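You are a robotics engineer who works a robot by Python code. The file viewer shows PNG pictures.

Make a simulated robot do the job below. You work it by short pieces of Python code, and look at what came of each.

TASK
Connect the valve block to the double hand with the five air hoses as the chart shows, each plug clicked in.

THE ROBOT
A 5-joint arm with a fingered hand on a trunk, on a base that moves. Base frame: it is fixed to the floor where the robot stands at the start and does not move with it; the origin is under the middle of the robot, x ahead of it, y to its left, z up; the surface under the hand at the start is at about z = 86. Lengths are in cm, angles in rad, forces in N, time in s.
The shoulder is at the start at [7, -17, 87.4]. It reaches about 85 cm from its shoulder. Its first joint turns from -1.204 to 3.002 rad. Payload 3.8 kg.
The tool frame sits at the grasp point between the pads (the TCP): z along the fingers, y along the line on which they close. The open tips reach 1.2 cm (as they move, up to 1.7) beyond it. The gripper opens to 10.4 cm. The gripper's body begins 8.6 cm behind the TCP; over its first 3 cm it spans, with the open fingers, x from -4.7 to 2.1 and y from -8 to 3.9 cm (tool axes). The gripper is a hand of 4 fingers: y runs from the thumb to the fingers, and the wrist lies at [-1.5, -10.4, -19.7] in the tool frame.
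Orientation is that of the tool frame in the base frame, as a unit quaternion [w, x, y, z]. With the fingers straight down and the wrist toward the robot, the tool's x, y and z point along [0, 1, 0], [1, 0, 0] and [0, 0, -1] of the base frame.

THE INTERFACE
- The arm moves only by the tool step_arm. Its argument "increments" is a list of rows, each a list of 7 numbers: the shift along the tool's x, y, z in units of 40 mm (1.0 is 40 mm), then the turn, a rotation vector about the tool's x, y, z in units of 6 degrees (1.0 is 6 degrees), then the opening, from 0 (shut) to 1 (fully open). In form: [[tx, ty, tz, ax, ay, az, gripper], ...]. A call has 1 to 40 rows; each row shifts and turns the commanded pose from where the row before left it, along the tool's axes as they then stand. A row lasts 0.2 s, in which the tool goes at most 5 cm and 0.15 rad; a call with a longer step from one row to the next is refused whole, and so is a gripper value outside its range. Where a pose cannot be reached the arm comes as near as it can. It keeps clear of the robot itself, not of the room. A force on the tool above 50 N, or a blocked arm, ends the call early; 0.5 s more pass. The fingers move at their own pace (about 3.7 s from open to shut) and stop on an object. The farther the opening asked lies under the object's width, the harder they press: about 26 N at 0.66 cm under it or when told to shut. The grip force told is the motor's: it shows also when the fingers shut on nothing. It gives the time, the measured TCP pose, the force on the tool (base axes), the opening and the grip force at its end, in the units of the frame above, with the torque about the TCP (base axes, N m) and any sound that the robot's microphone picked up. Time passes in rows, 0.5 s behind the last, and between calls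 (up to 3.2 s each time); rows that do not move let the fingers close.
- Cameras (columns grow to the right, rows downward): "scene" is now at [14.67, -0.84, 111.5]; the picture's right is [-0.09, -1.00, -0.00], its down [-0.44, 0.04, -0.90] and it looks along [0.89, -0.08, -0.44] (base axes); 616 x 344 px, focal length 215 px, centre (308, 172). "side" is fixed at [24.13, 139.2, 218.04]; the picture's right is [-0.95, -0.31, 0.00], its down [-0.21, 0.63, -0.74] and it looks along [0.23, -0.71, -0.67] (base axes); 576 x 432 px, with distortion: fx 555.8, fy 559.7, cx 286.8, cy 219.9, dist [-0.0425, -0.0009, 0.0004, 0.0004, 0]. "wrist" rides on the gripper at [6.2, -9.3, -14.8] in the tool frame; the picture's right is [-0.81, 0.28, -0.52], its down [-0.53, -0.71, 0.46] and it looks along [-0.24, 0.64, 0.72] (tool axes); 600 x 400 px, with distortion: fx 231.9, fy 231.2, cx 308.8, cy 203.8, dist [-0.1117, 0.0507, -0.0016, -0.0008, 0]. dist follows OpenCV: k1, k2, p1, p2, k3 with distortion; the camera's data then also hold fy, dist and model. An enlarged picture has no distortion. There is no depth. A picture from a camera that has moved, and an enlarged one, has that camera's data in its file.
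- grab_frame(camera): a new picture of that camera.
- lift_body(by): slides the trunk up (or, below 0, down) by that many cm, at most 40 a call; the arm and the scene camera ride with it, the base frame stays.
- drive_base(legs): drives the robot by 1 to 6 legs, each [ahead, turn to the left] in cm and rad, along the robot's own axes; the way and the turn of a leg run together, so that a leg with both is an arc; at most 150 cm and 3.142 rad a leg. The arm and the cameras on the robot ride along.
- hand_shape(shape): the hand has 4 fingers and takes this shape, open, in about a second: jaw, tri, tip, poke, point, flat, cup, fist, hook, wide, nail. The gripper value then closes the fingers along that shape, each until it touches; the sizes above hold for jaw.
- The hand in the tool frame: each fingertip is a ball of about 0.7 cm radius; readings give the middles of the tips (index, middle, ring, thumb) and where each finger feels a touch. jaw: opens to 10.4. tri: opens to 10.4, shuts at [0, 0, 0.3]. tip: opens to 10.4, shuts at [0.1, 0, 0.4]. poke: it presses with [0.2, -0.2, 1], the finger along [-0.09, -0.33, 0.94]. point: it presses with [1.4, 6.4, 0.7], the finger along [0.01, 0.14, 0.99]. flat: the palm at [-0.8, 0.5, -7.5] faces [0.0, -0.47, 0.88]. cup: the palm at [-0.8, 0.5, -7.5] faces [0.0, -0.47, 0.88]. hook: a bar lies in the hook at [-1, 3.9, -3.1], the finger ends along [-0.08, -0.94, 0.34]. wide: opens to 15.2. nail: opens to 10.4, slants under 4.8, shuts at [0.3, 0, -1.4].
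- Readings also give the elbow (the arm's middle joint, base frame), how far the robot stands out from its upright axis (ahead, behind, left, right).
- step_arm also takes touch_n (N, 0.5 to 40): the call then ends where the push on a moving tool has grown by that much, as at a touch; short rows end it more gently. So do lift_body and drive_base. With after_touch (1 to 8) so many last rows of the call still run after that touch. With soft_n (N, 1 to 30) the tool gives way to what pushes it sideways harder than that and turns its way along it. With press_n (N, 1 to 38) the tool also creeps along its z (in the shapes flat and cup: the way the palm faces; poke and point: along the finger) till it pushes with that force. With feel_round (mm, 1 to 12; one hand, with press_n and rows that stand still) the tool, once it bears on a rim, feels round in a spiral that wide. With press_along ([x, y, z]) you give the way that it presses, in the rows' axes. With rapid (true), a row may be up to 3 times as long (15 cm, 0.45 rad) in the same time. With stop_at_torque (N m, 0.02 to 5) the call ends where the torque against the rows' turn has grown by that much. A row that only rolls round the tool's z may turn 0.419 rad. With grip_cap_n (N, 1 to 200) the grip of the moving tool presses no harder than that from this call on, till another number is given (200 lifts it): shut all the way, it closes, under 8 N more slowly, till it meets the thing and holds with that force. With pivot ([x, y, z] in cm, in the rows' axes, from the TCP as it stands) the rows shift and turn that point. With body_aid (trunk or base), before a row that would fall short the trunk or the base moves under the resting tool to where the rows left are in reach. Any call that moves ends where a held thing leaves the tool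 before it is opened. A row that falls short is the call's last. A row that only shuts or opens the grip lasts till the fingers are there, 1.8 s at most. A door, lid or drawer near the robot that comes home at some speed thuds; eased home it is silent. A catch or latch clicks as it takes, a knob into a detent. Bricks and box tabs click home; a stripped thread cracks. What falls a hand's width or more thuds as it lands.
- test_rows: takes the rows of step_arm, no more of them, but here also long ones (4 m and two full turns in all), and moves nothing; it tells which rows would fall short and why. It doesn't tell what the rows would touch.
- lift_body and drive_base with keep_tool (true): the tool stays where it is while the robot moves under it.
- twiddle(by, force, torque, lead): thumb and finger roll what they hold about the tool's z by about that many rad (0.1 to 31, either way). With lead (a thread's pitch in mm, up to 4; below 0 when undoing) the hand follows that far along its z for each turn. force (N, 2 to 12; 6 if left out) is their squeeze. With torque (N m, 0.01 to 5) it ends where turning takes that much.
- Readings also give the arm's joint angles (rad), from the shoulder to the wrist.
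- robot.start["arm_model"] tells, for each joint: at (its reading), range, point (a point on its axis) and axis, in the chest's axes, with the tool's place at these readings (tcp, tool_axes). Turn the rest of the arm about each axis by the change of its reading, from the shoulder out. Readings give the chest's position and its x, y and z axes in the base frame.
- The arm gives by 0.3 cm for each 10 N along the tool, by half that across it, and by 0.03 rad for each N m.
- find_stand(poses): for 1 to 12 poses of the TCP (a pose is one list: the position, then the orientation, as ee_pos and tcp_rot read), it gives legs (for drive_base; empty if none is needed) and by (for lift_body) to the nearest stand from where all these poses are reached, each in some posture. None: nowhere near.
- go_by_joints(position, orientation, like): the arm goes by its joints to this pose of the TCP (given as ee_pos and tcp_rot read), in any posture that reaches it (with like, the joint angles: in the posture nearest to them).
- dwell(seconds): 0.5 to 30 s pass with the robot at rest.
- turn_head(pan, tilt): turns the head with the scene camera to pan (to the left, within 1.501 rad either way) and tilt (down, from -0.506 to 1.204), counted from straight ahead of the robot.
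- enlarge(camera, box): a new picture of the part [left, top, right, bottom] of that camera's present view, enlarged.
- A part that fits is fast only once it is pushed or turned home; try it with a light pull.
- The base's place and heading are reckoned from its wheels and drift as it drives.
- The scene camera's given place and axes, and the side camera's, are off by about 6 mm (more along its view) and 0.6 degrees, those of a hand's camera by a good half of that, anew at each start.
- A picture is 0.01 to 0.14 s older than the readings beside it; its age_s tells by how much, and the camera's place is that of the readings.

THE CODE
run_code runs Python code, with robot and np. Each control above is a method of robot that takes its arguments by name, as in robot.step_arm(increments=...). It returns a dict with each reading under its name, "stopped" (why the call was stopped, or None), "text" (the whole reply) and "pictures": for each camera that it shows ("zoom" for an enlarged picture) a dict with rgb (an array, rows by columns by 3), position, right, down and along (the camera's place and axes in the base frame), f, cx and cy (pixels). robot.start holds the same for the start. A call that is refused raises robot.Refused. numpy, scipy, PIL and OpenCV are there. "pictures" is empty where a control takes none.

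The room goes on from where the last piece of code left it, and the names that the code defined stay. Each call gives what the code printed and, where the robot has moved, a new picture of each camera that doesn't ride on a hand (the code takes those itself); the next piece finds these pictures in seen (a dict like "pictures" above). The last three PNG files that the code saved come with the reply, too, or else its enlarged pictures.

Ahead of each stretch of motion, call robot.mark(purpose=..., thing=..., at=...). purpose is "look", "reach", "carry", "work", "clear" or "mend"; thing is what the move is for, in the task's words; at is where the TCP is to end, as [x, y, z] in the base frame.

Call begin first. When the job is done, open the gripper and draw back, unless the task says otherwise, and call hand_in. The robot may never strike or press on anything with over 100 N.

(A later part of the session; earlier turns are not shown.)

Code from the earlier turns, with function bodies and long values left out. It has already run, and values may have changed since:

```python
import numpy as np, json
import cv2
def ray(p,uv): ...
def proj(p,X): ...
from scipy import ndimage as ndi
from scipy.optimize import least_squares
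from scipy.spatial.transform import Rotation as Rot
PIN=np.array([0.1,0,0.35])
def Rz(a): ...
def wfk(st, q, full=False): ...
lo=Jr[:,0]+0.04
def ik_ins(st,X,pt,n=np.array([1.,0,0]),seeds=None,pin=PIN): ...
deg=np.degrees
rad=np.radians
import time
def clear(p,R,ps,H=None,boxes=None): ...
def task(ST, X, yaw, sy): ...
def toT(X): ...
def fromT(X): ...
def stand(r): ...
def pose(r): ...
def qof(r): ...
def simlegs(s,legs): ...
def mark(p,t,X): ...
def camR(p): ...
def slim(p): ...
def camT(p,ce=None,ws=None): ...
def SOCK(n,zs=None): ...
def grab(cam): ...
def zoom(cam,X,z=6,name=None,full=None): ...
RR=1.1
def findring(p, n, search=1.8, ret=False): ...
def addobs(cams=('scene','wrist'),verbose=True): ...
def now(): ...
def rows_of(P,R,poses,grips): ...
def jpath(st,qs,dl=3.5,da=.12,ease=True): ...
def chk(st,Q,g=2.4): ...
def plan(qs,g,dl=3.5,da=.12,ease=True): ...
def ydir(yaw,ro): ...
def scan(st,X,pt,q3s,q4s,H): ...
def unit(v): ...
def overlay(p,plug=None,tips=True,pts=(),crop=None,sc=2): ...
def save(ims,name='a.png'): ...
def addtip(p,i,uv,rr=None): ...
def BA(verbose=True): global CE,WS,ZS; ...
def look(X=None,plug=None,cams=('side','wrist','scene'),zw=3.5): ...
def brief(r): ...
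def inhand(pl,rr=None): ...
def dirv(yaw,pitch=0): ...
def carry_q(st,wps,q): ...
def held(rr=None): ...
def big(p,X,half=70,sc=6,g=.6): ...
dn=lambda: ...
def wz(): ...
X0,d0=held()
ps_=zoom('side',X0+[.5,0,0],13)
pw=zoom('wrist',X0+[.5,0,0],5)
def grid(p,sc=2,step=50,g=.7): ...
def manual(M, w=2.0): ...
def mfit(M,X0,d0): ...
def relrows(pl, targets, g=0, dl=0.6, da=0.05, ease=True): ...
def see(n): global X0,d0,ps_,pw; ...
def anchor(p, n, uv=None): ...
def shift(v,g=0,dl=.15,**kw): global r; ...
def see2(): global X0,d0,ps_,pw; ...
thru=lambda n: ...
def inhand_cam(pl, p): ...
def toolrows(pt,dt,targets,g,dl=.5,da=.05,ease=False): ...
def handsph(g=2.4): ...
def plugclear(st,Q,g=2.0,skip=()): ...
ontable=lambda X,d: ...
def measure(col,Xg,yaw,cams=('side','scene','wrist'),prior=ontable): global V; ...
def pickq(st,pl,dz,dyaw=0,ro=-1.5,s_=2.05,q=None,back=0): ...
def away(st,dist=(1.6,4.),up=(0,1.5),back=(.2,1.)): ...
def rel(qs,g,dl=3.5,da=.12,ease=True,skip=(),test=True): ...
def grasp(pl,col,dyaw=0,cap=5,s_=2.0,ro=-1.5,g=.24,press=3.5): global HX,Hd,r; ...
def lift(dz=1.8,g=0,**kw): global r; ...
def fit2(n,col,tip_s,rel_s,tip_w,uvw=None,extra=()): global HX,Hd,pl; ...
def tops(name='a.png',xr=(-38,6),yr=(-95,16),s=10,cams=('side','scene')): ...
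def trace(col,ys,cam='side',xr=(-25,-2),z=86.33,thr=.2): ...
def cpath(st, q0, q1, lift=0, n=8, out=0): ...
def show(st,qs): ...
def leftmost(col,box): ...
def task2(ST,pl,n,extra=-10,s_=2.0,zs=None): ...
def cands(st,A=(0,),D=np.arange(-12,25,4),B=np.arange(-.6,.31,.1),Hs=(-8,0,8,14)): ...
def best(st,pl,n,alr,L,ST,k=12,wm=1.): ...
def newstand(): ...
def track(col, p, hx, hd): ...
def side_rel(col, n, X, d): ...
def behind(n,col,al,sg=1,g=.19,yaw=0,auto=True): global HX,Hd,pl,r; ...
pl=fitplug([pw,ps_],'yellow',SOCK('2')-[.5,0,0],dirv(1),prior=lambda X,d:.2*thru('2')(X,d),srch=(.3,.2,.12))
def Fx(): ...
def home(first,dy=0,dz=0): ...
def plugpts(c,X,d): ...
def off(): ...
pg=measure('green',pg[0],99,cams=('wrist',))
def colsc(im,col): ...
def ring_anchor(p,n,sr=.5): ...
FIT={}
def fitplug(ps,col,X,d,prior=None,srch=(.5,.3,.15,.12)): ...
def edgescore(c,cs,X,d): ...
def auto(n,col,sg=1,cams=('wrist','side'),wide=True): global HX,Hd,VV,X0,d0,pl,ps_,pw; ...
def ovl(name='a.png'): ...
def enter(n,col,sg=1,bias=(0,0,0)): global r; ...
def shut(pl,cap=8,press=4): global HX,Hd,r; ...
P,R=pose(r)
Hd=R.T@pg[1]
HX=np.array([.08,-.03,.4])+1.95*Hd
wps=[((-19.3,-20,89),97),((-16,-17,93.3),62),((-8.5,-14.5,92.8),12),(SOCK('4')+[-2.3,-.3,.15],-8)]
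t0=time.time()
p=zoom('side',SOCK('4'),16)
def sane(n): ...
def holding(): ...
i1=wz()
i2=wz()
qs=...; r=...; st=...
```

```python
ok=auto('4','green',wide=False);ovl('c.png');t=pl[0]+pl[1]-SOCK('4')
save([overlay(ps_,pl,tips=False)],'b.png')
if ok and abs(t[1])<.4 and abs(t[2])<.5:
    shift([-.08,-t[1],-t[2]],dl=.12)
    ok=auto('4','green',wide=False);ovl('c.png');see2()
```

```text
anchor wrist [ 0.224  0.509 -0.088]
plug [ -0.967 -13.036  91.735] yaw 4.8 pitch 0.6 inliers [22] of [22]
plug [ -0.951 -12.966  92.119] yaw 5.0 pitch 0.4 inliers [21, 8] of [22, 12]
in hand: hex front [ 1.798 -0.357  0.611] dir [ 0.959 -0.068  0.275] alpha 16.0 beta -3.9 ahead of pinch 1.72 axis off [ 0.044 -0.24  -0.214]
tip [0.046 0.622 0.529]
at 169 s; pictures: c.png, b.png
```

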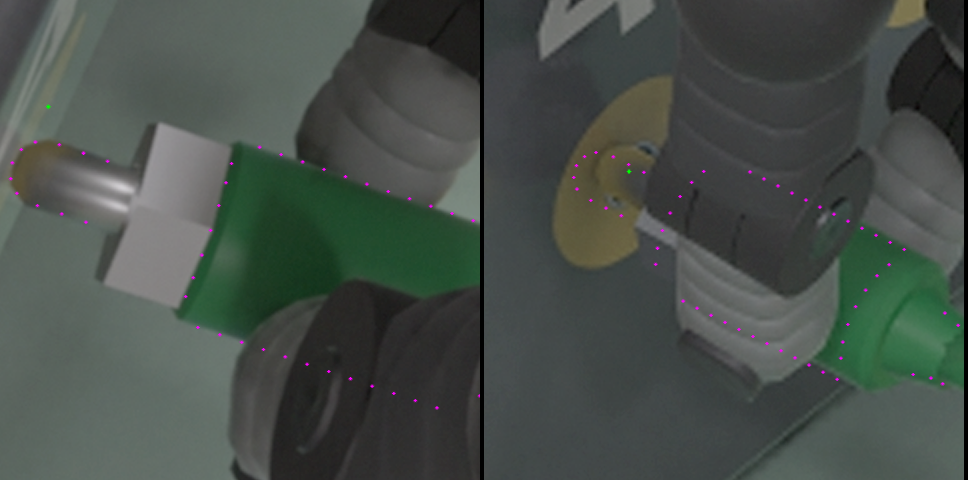

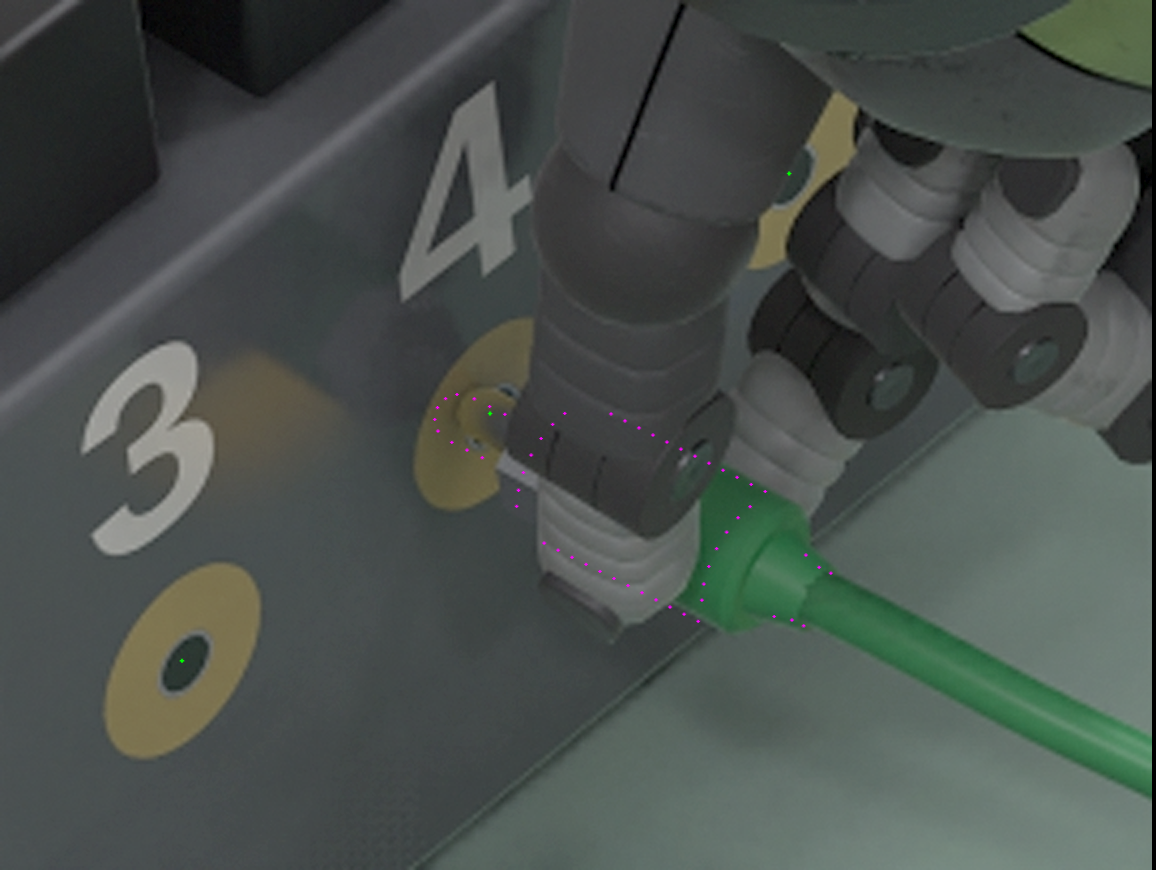

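```python
def onx_T(p,uv,x):
    o,d=ray(camT(p),uv);return o+d*(x-o[0])/d[0]
t=onx_T(ps_,(486/2,414/2),-.25)-SOCK('4');print(t)
HX=np.array([1.75,-.2,.9])
shift([-.05,-t[1],-t[2]],dl=.15);see('4')
```

```text
[-0.25   0.275  0.367]
to [ 0.706  0.49   0.846 -1.71   2.545] 4 rows [2.07, 2.16, 4.74]
stop  | pinch [ -2.833 -14.166  91.387] q [ 0.696  0.49   0.862 -1.717  2.545] h 135.28 F [0.7 0.8 0.4] gap 0.92 grip 12.3 {'touch': [[0.03, 0.55, 0.45], None, None, [0.04, -0.9, 0.43]]}
[ -1.102 -13.907  91.368] [0.996 0.09  0.013] (array([229.626, 191.728]), array([ 0.004, -0.007]), np.float64(1.1060624525875475), 44) None
at 171 s; pictures: scene, side, a.png, b.png
```

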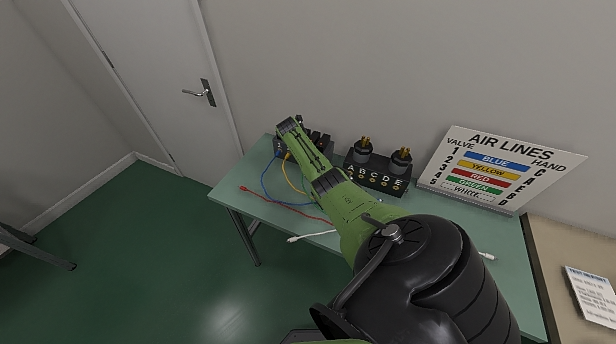

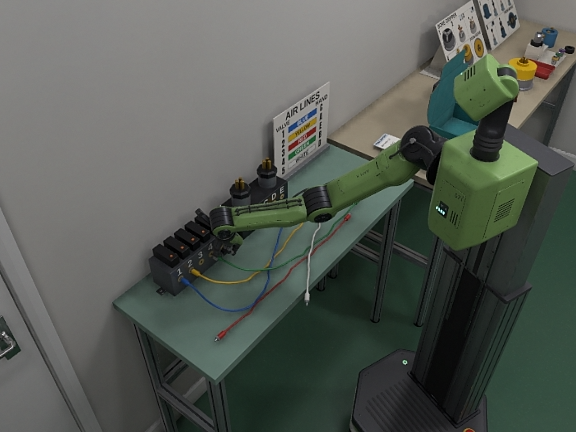

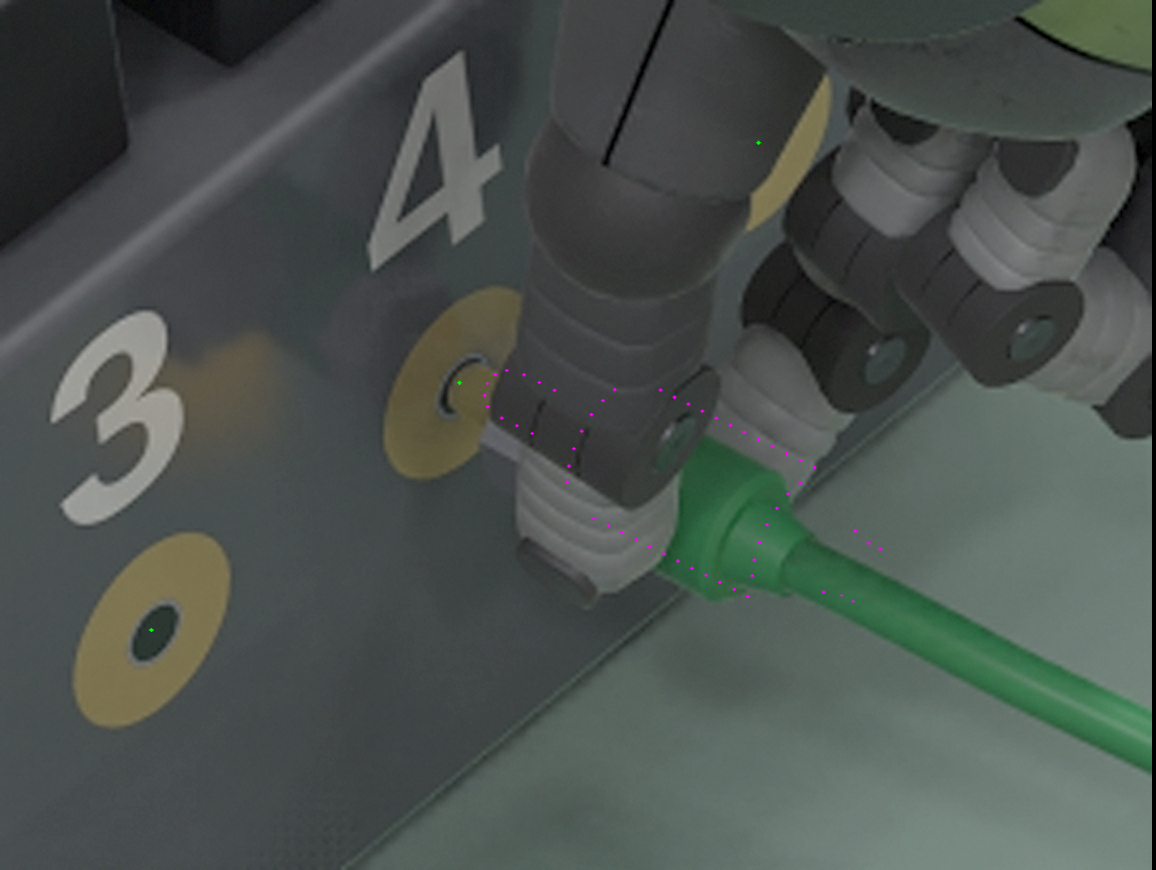

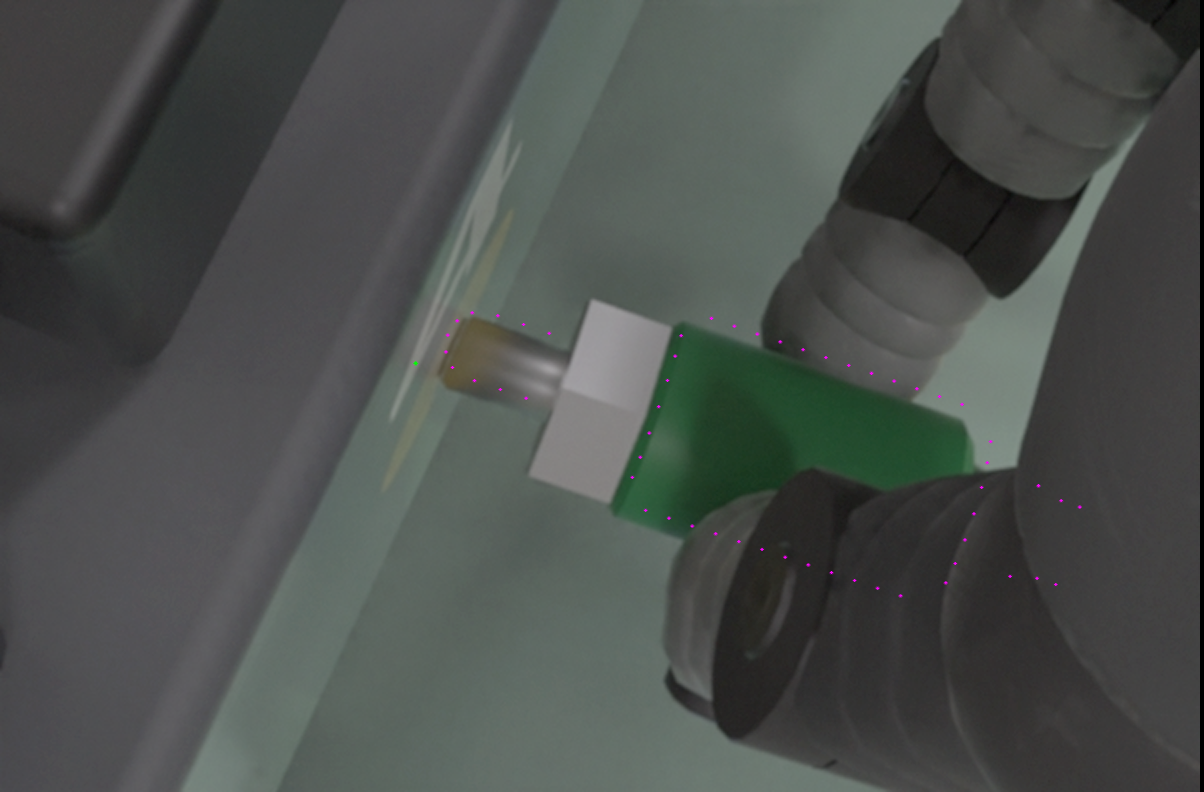

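```python
i1=wz();shift([1.0,.1,.03],dl=.16,touch_n=9,grip_cap_n=26);print(r['fingertips']);i2=wz();see2();save([i1['rgb'],i2['rgb']],'b.png')
```

```text
to [ 0.729  0.498  0.798 -1.676  2.53 ] 7 rows [1.17, 1.25, 3.84]
stop stopped in row 7: the force on the tool changed by as much as was asked; the commanded pose now lies on the row's line, as far along as the tool got | pinch [ -2.541 -14.094  91.427] q [ 0.723  0.492  0.812 -1.691  2.541] h 135.37 F [-4.8 -0.3  1.2] gap 0.69 grip 25.7 {'touch': [[-0.07, 0.69, 0.52], None, None, [-0.09, -0.88, 0.3]]}
[[0.1, 0.94, 0.38], [-0.79, -0.24, -5.99], [-2.53, -0.42, -6.5], [-0.03, -1.19, 0.22]]
[ -0.808 -13.85   91.398] [0.997 0.081 0.007]
at 173 s; pictures: scene, side, a.png, b.png
```

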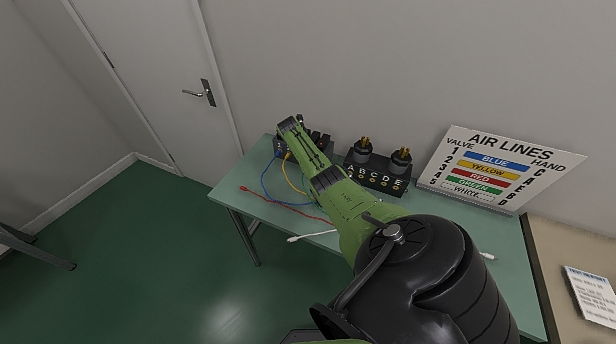

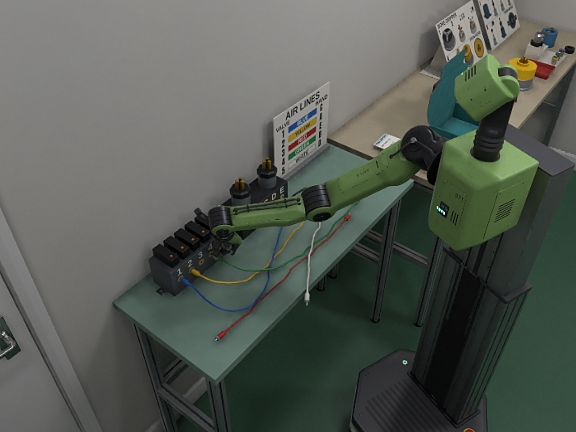

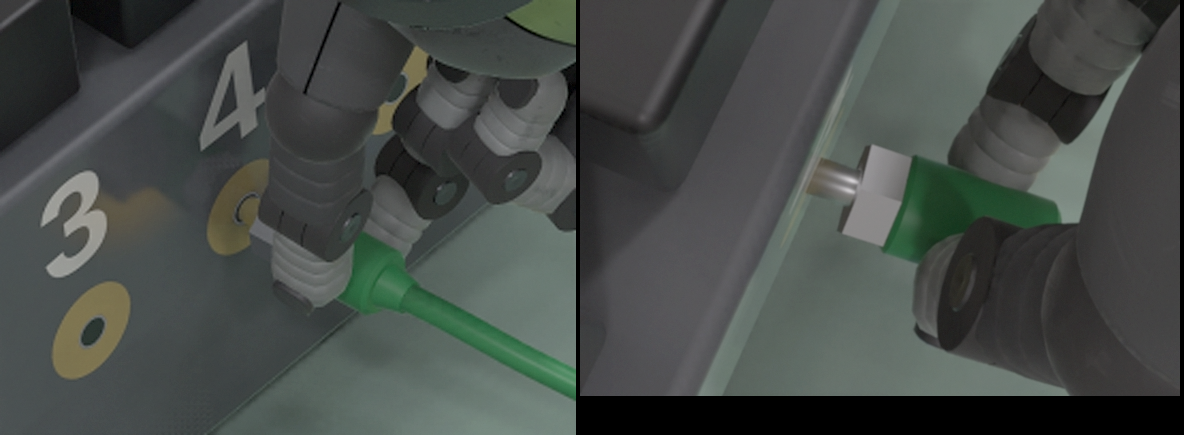

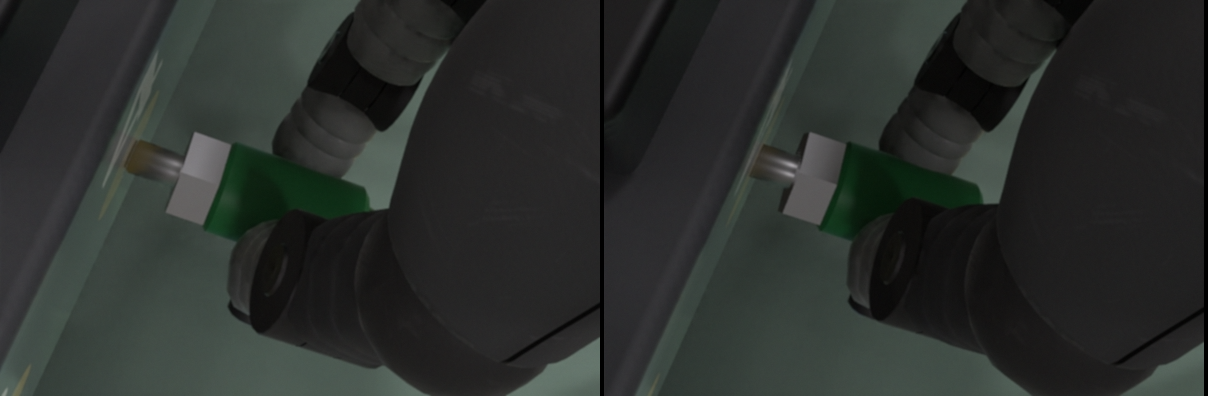

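```python
shift([1.45,.03,.03],dl=.12,touch_n=19);print(r['fingertips']);i3=wz();see2();save([i2['rgb'],i3['rgb']],'b.png')
```

```text
to [ 0.772  0.505  0.715 -1.628  2.518] 13 rows [0.27, 0.36, 2.94]
stop  | pinch [ -1.69  -14.194  91.456] q [ 0.763  0.503  0.728 -1.646  2.52 ] h 135.23 F [-16.9  -5.6   0.7] gap 0.66 grip 26.0 {'touch': [[-0.02, 0.73, 0.36], None, None, [-0.8, -0.58, 0.18]]}
[[0.1, 0.94, 0.38], [-0.79, -0.24, -5.99], [-2.53, -0.42, -6.5], [-0.81, -1.05, 0.06]]
[  0.043 -13.951  91.42 ] [0.997 0.081 0.002]
at 176 s; pictures: scene, side, a.png, b.png
```

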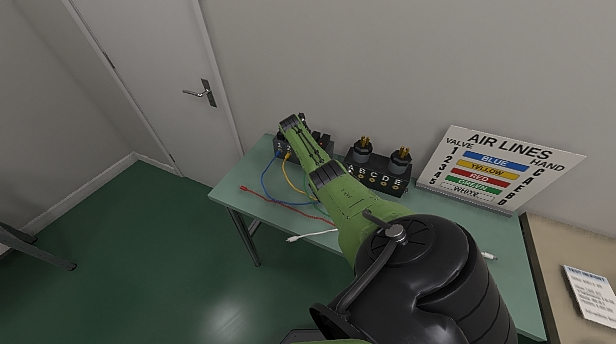

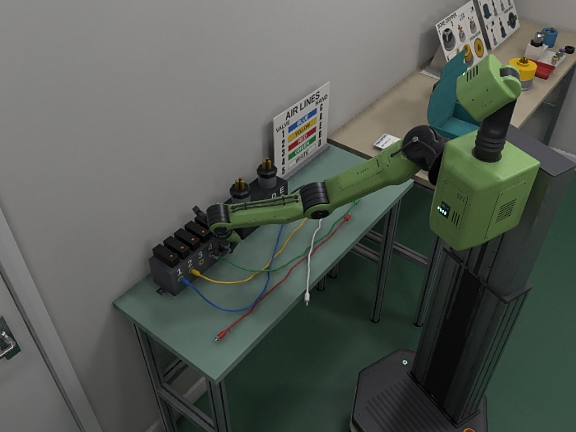

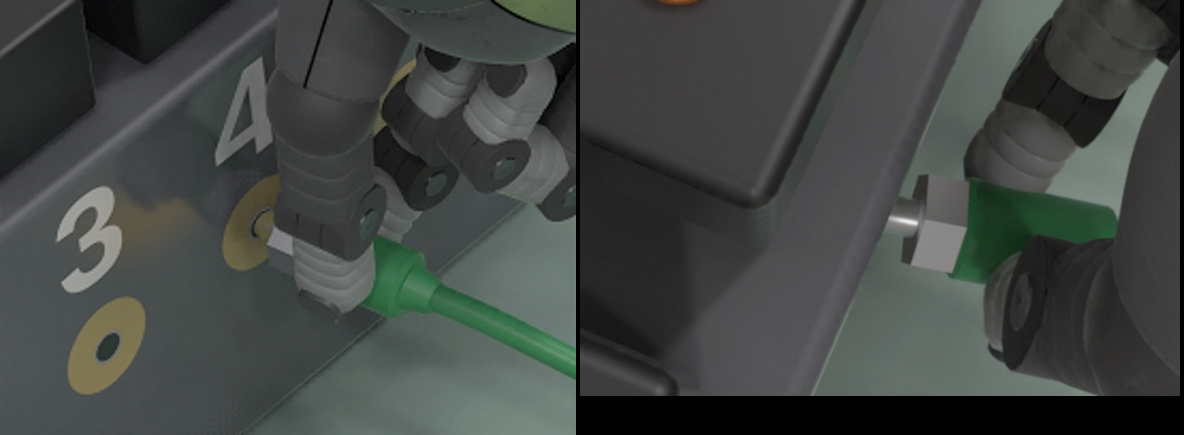

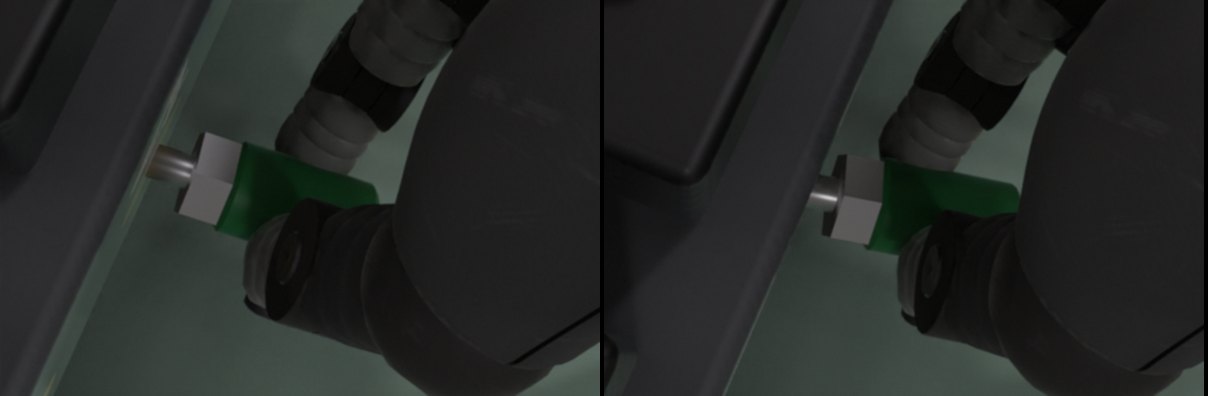

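```python
mark('mend','green air hose plug into valve 4',pose(r)[0]-[.7,0,0])
shift([-1.25,.1,0],dl=.3,grip_cap_n=14);print(r['fingertips']);see('4')
```

```text
to [ 0.724  0.49   0.807 -1.697  2.54 ] 5 rows [1.32, 1.4, 3.83]
stop  | pinch [ -2.141 -14.111  91.458] q [ 0.728  0.496  0.799 -1.677  2.539] h 135.42 F [-3.8 -2.3 -0.2] gap 0.74 grip 14.4 {'touch': [[0.17, 0.64, 0.46], None, None, [-0.36, -0.71, 0.27]]}
[[0.21, 1.07, 0.31], [-0.79, -0.24, -5.99], [-2.53, -0.42, -6.5], [-0.53, -1.24, 0.2]]
[ -0.407 -13.867  91.439] [0.997 0.081 0.012] (array([244.936, 207.064]), array([ 0.004, -0.006]), np.float64(1.107853145440806), 38) None
at 177 s; pictures: scene, side, a.png, b.png
```

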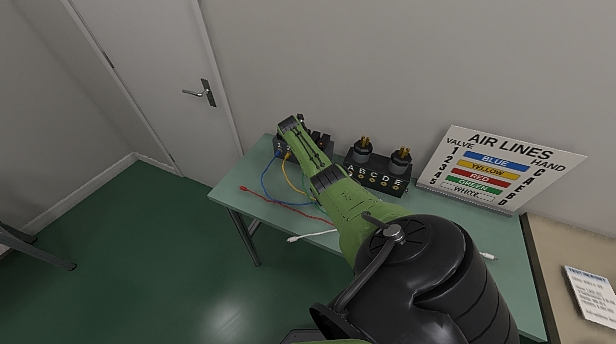

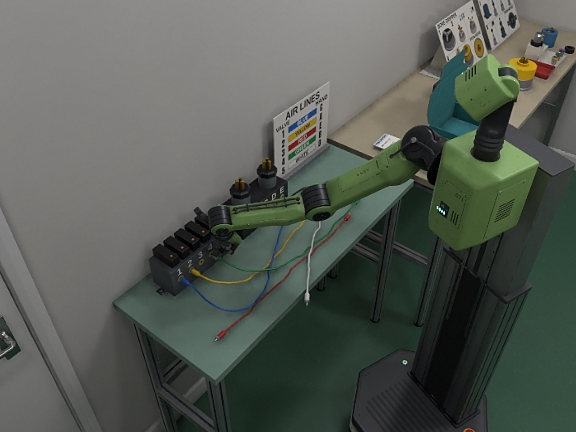

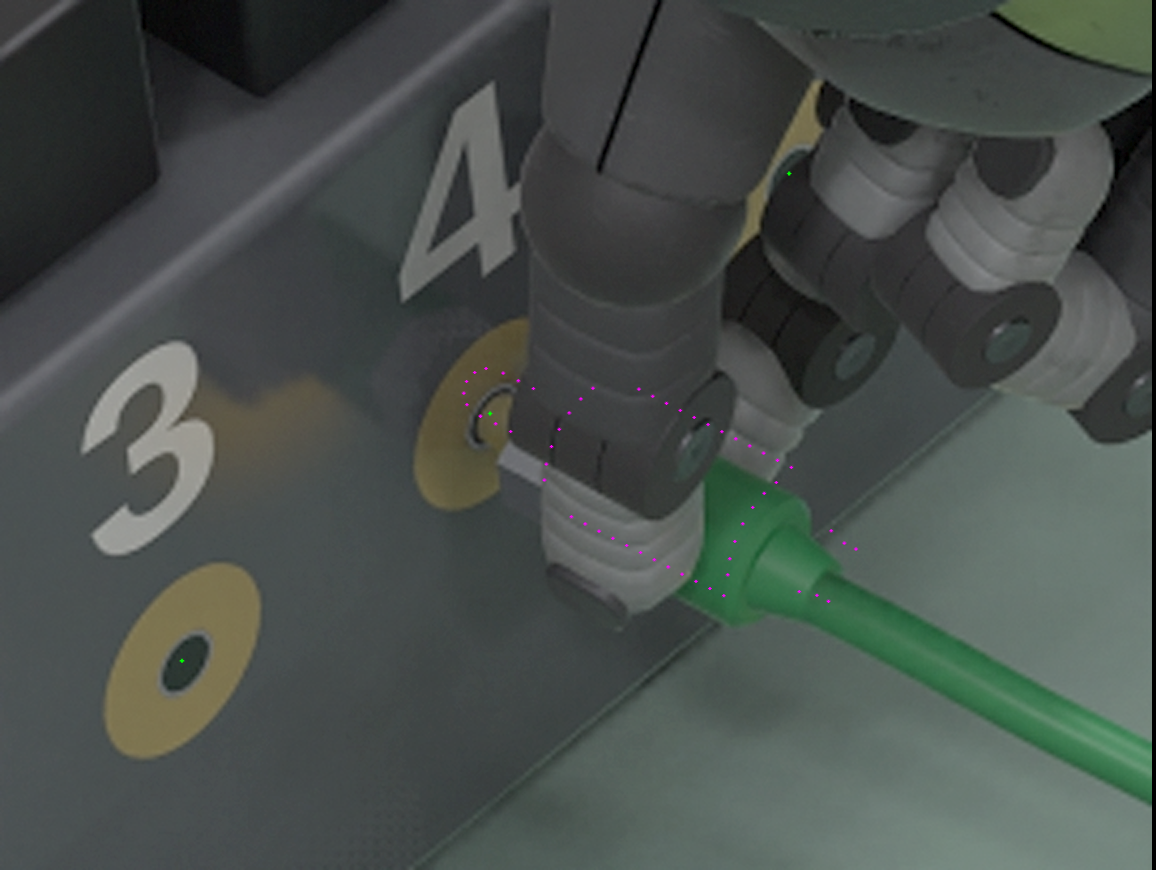

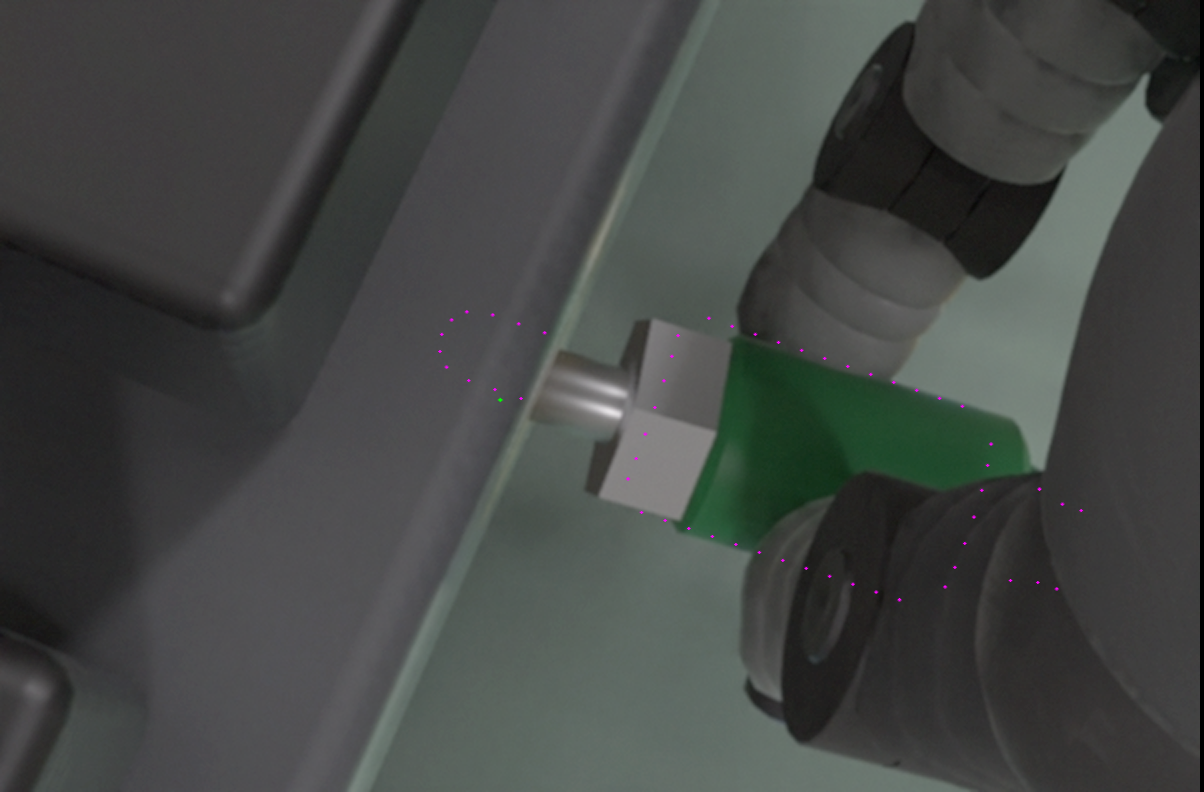

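```python
def fit_in(n,col,rel_s,x0=-.65,sg=1):
    # plug whose pin sits in the socket: the wrist picture gives only its direction (its place is left free)
    global HX,Hd
    X,d=fitplug([pw],col,*held(),prior=lambda X,d:np.r_[(X-held()[0])/.3,(d[2]-held()[1][2])/.03],srch=(.6,.4,.2,.12))
    c=camT(pw);nrm=unit(np.cross(X-c['position'],d));S=SOCK(n);fm=manual([(ps_,-3.5,rel_s)],1)
    so=least_squares(lambda v:np.r_[fm(S+v[0]*dirv(*v[1:]),dirv(*v[1:])),300*(nrm@dirv(*v[1:]))],[x0,0,0]);v=so.x
    print('hex at %.2f yaw %.1f pitch %.1f'%tuple(v),so.fun);P,R=pose(r);HX,Hd=R.T@(X-P),R.T@d
    return S+v[0]*dirv(*v[1:]),dirv(*v[1:])
pl=fit_in('4','green',(818,583));S=SOCK('4')
rows,end=relrows(pl,[(S+[pl[0][0]-.1,-.05,0],dirv(-.5))],dl=.2,da=.03,ease=False)
r=robot.step_arm(increments=rows,touch_n=6);brief(r)
shift([.45,0,0],dl=.1,touch_n=6);see('4')
```

```text
plug [ -0.891 -13.924  90.807] yaw 7.2 pitch 1.3 inliers [21] of [22]
hex at -0.61 yaw 7.9 pitch 5.3 [-0. -0.  0.]
to [ 0.914  0.489  0.484 -1.636  2.607] 8 rows [1.24, 1.32, 3.87]
stop  | pinch [ -2.159 -13.823  91.721] q [ 0.908  0.49   0.499 -1.642  2.608] h 135.47 F [ 0.8 -2.  -0.6] gap 0.68 grip 14.3 {'touch': [[-0.03, 0.63, 0.44], None, None, [-0.5, -0.75, 0.29]]}
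to [ 0.929  0.495  0.458 -1.613  2.6  ] 5 rows [0.75, 0.81, 3.57]
stop stopped in row 5: the force on the tool changed by as much as was asked; the commanded pose now lies on the row's line, as far along as the tool got | pinch [ -1.812 -13.846  91.782] q [ 0.935  0.496  0.442 -1.609  2.599] h 135.34 F [ 0.4 -3.   0.7] gap 0.6 grip 14.1 {'touch': [[-0.01, 0.57, 0.55], None, None, [-0.8, -0.59, 0.44]]}
[ -0.614 -13.84   91.016] [ 0.997 -0.023 -0.071] None None
at 182 s; pictures: scene, side, a.png, b.png
```

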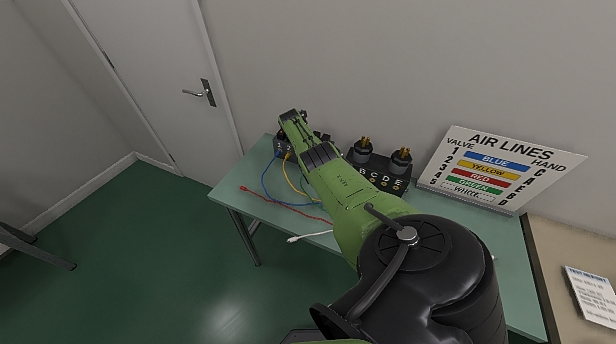

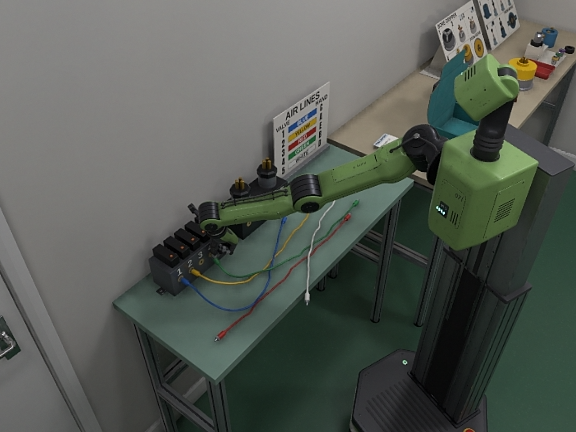

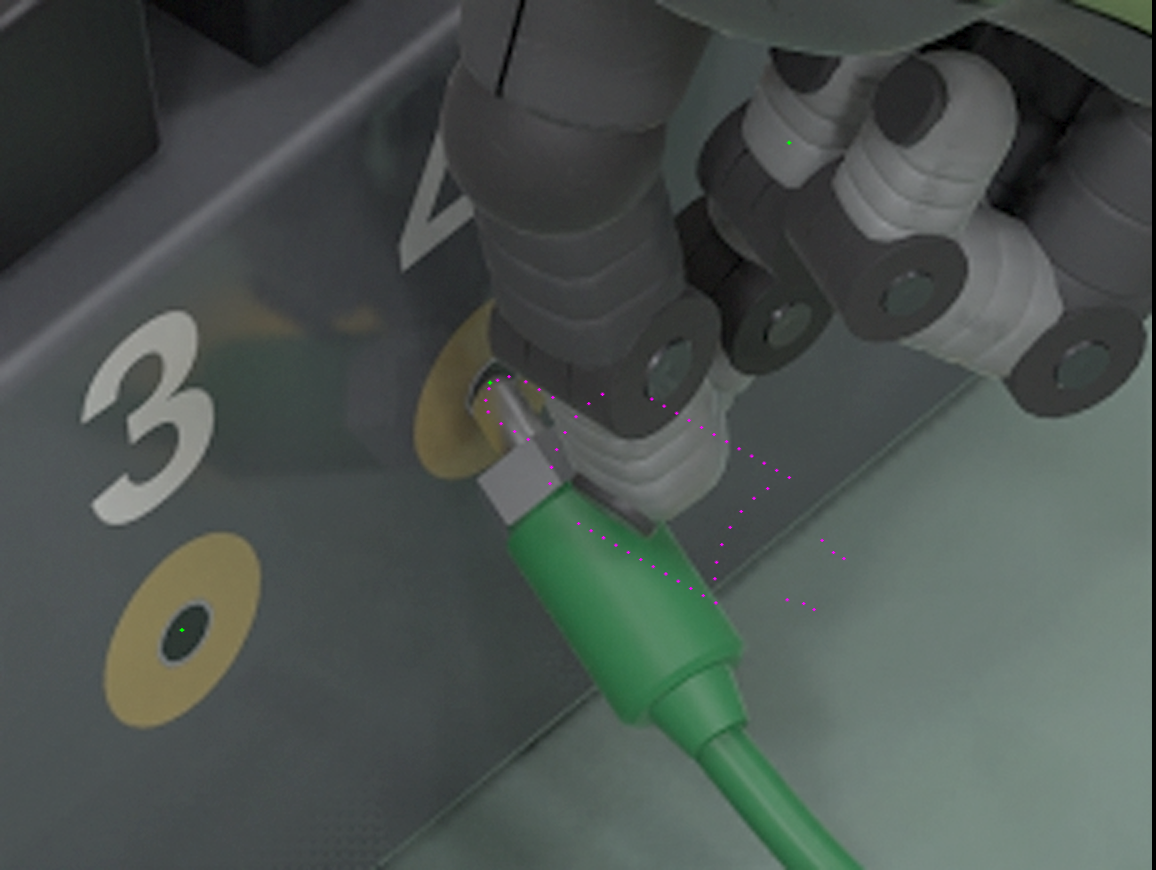

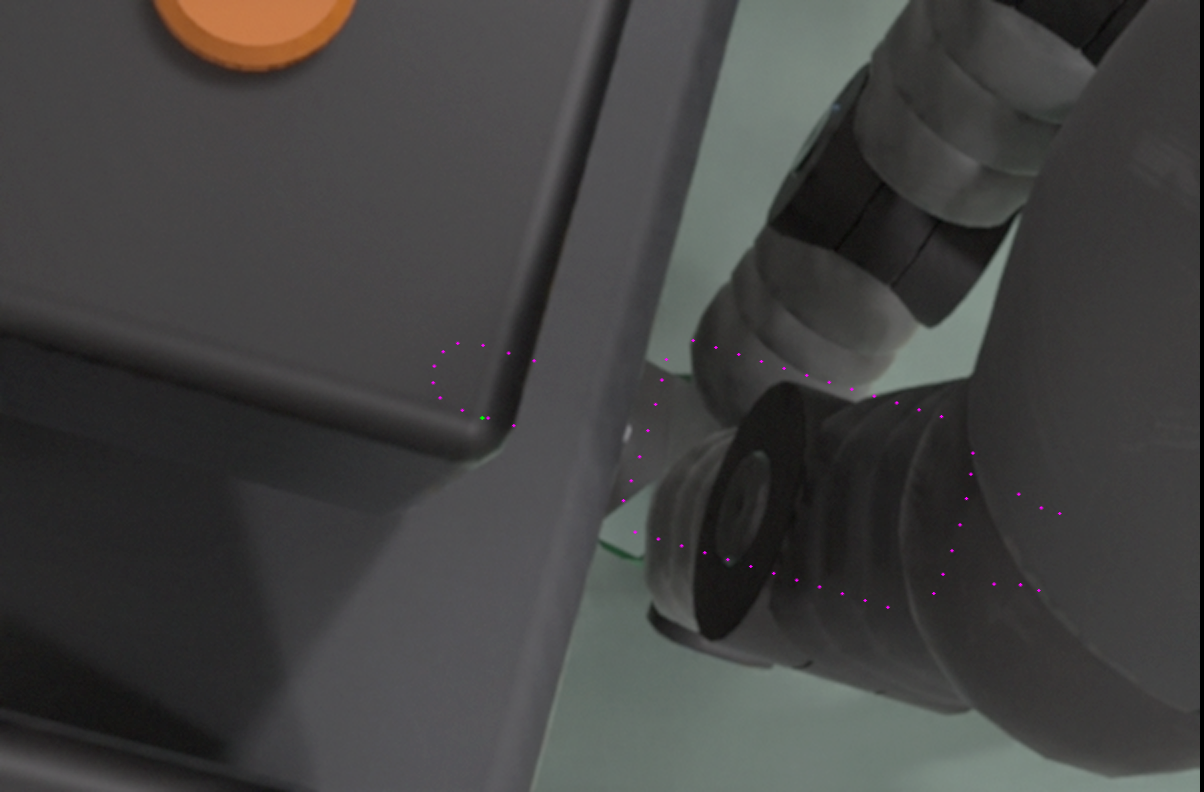

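```python
tops()
save([grid(zoom('side',[-12,-15,87],4))],'b.png');save([grid(grab('wrist'))],'c.png')
```

```text
at 182 s; pictures: a.png, b.png, c.png
```

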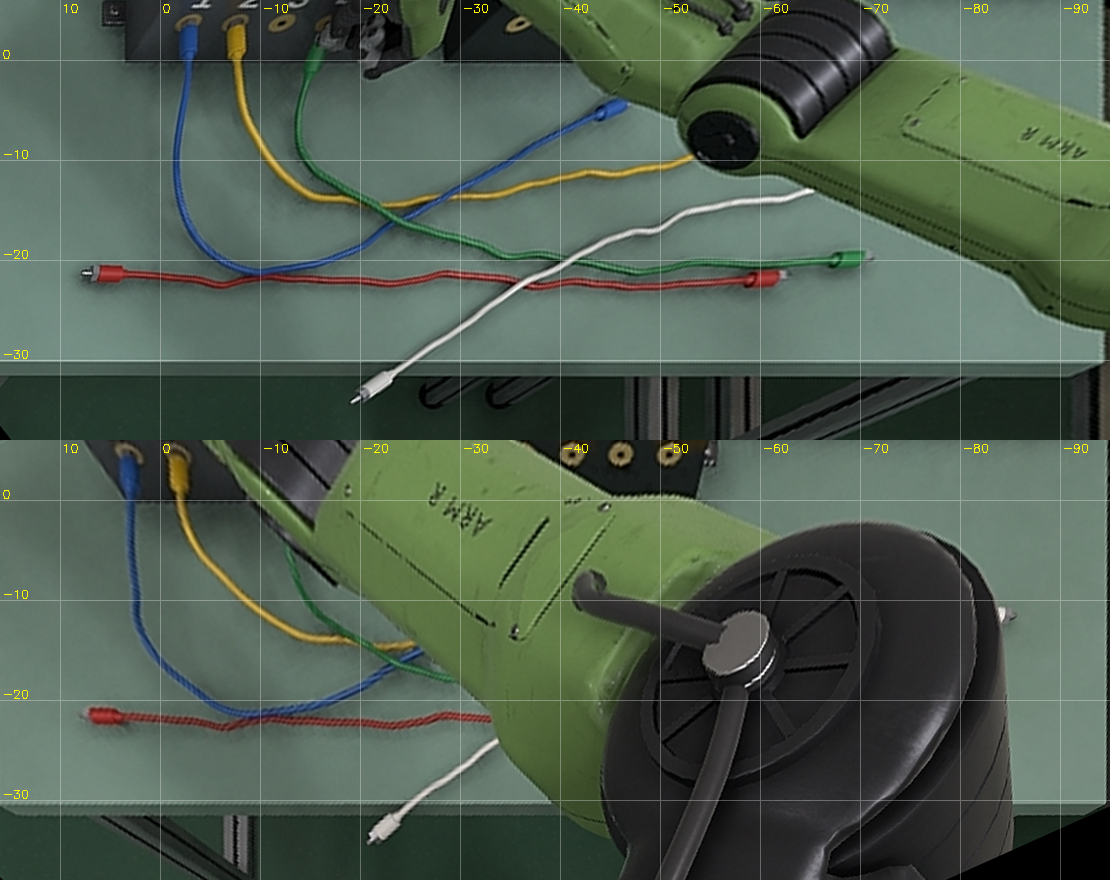

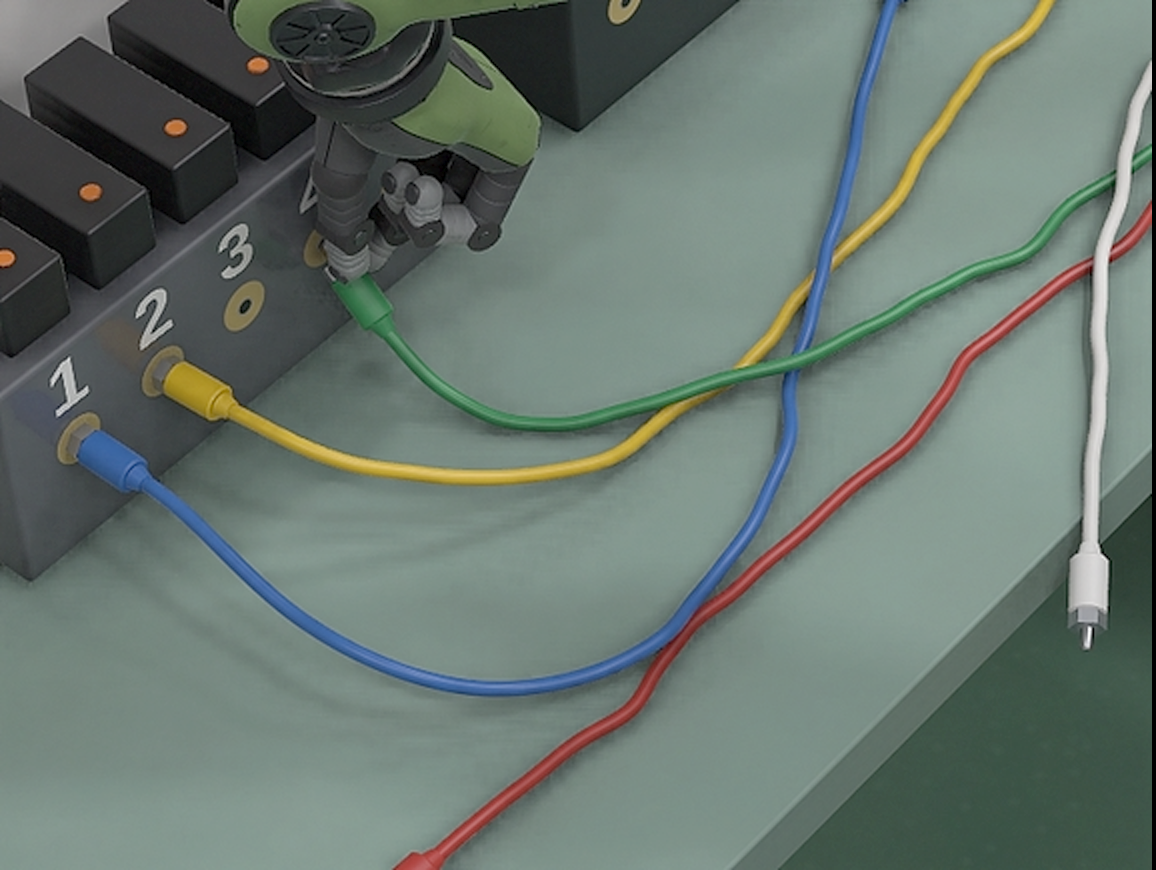

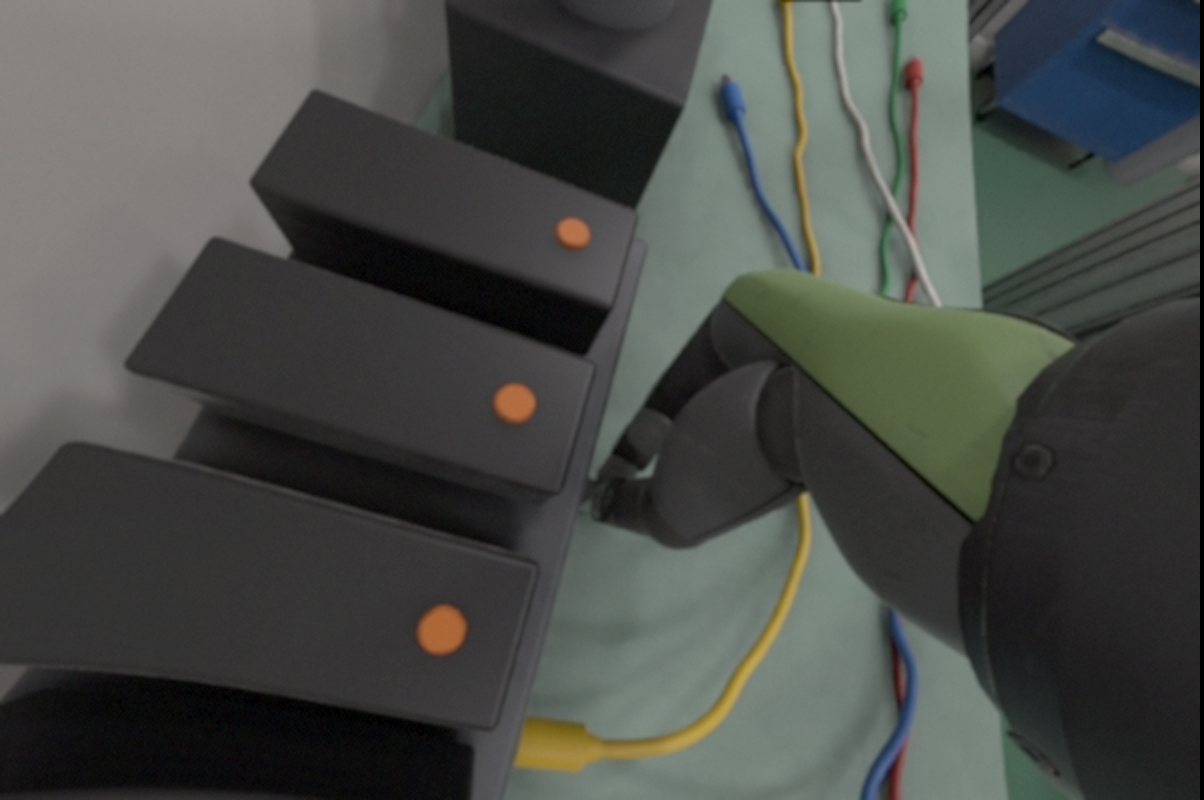

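```python
S=SOCK('4');ps_=zoom('side',S+[-2,.3,-1],14);pc=zoom('scene',S+[-2,.3,-1],10)
tipin=lambda X,d:(X+.75*d-S-[.03,0,-.05])/.04
pl=fitplug([ps_],'green',S+[-.65,.15,-.4],dirv(-12,27),prior=tipin,srch=(.5,.3,.2,.12))
P,R=pose(r);inhand(pl)
save([overlay(ps_,pl)]);save([overlay(pc,pl)],'b.png')
```

```text
plug [ -0.373 -13.603  90.869] yaw 16.4 pitch 58.9 inliers [21] of [23]
in hand: hex front [ 1.286 -0.14   1.589] dir [ 0.579 -0.507 -0.638] alpha -47.8 beta -30.5 ahead of pinch -0.03 axis off [ 1.205 -0.157  1.218]
at 182 s; pictures: a.png, b.png
```

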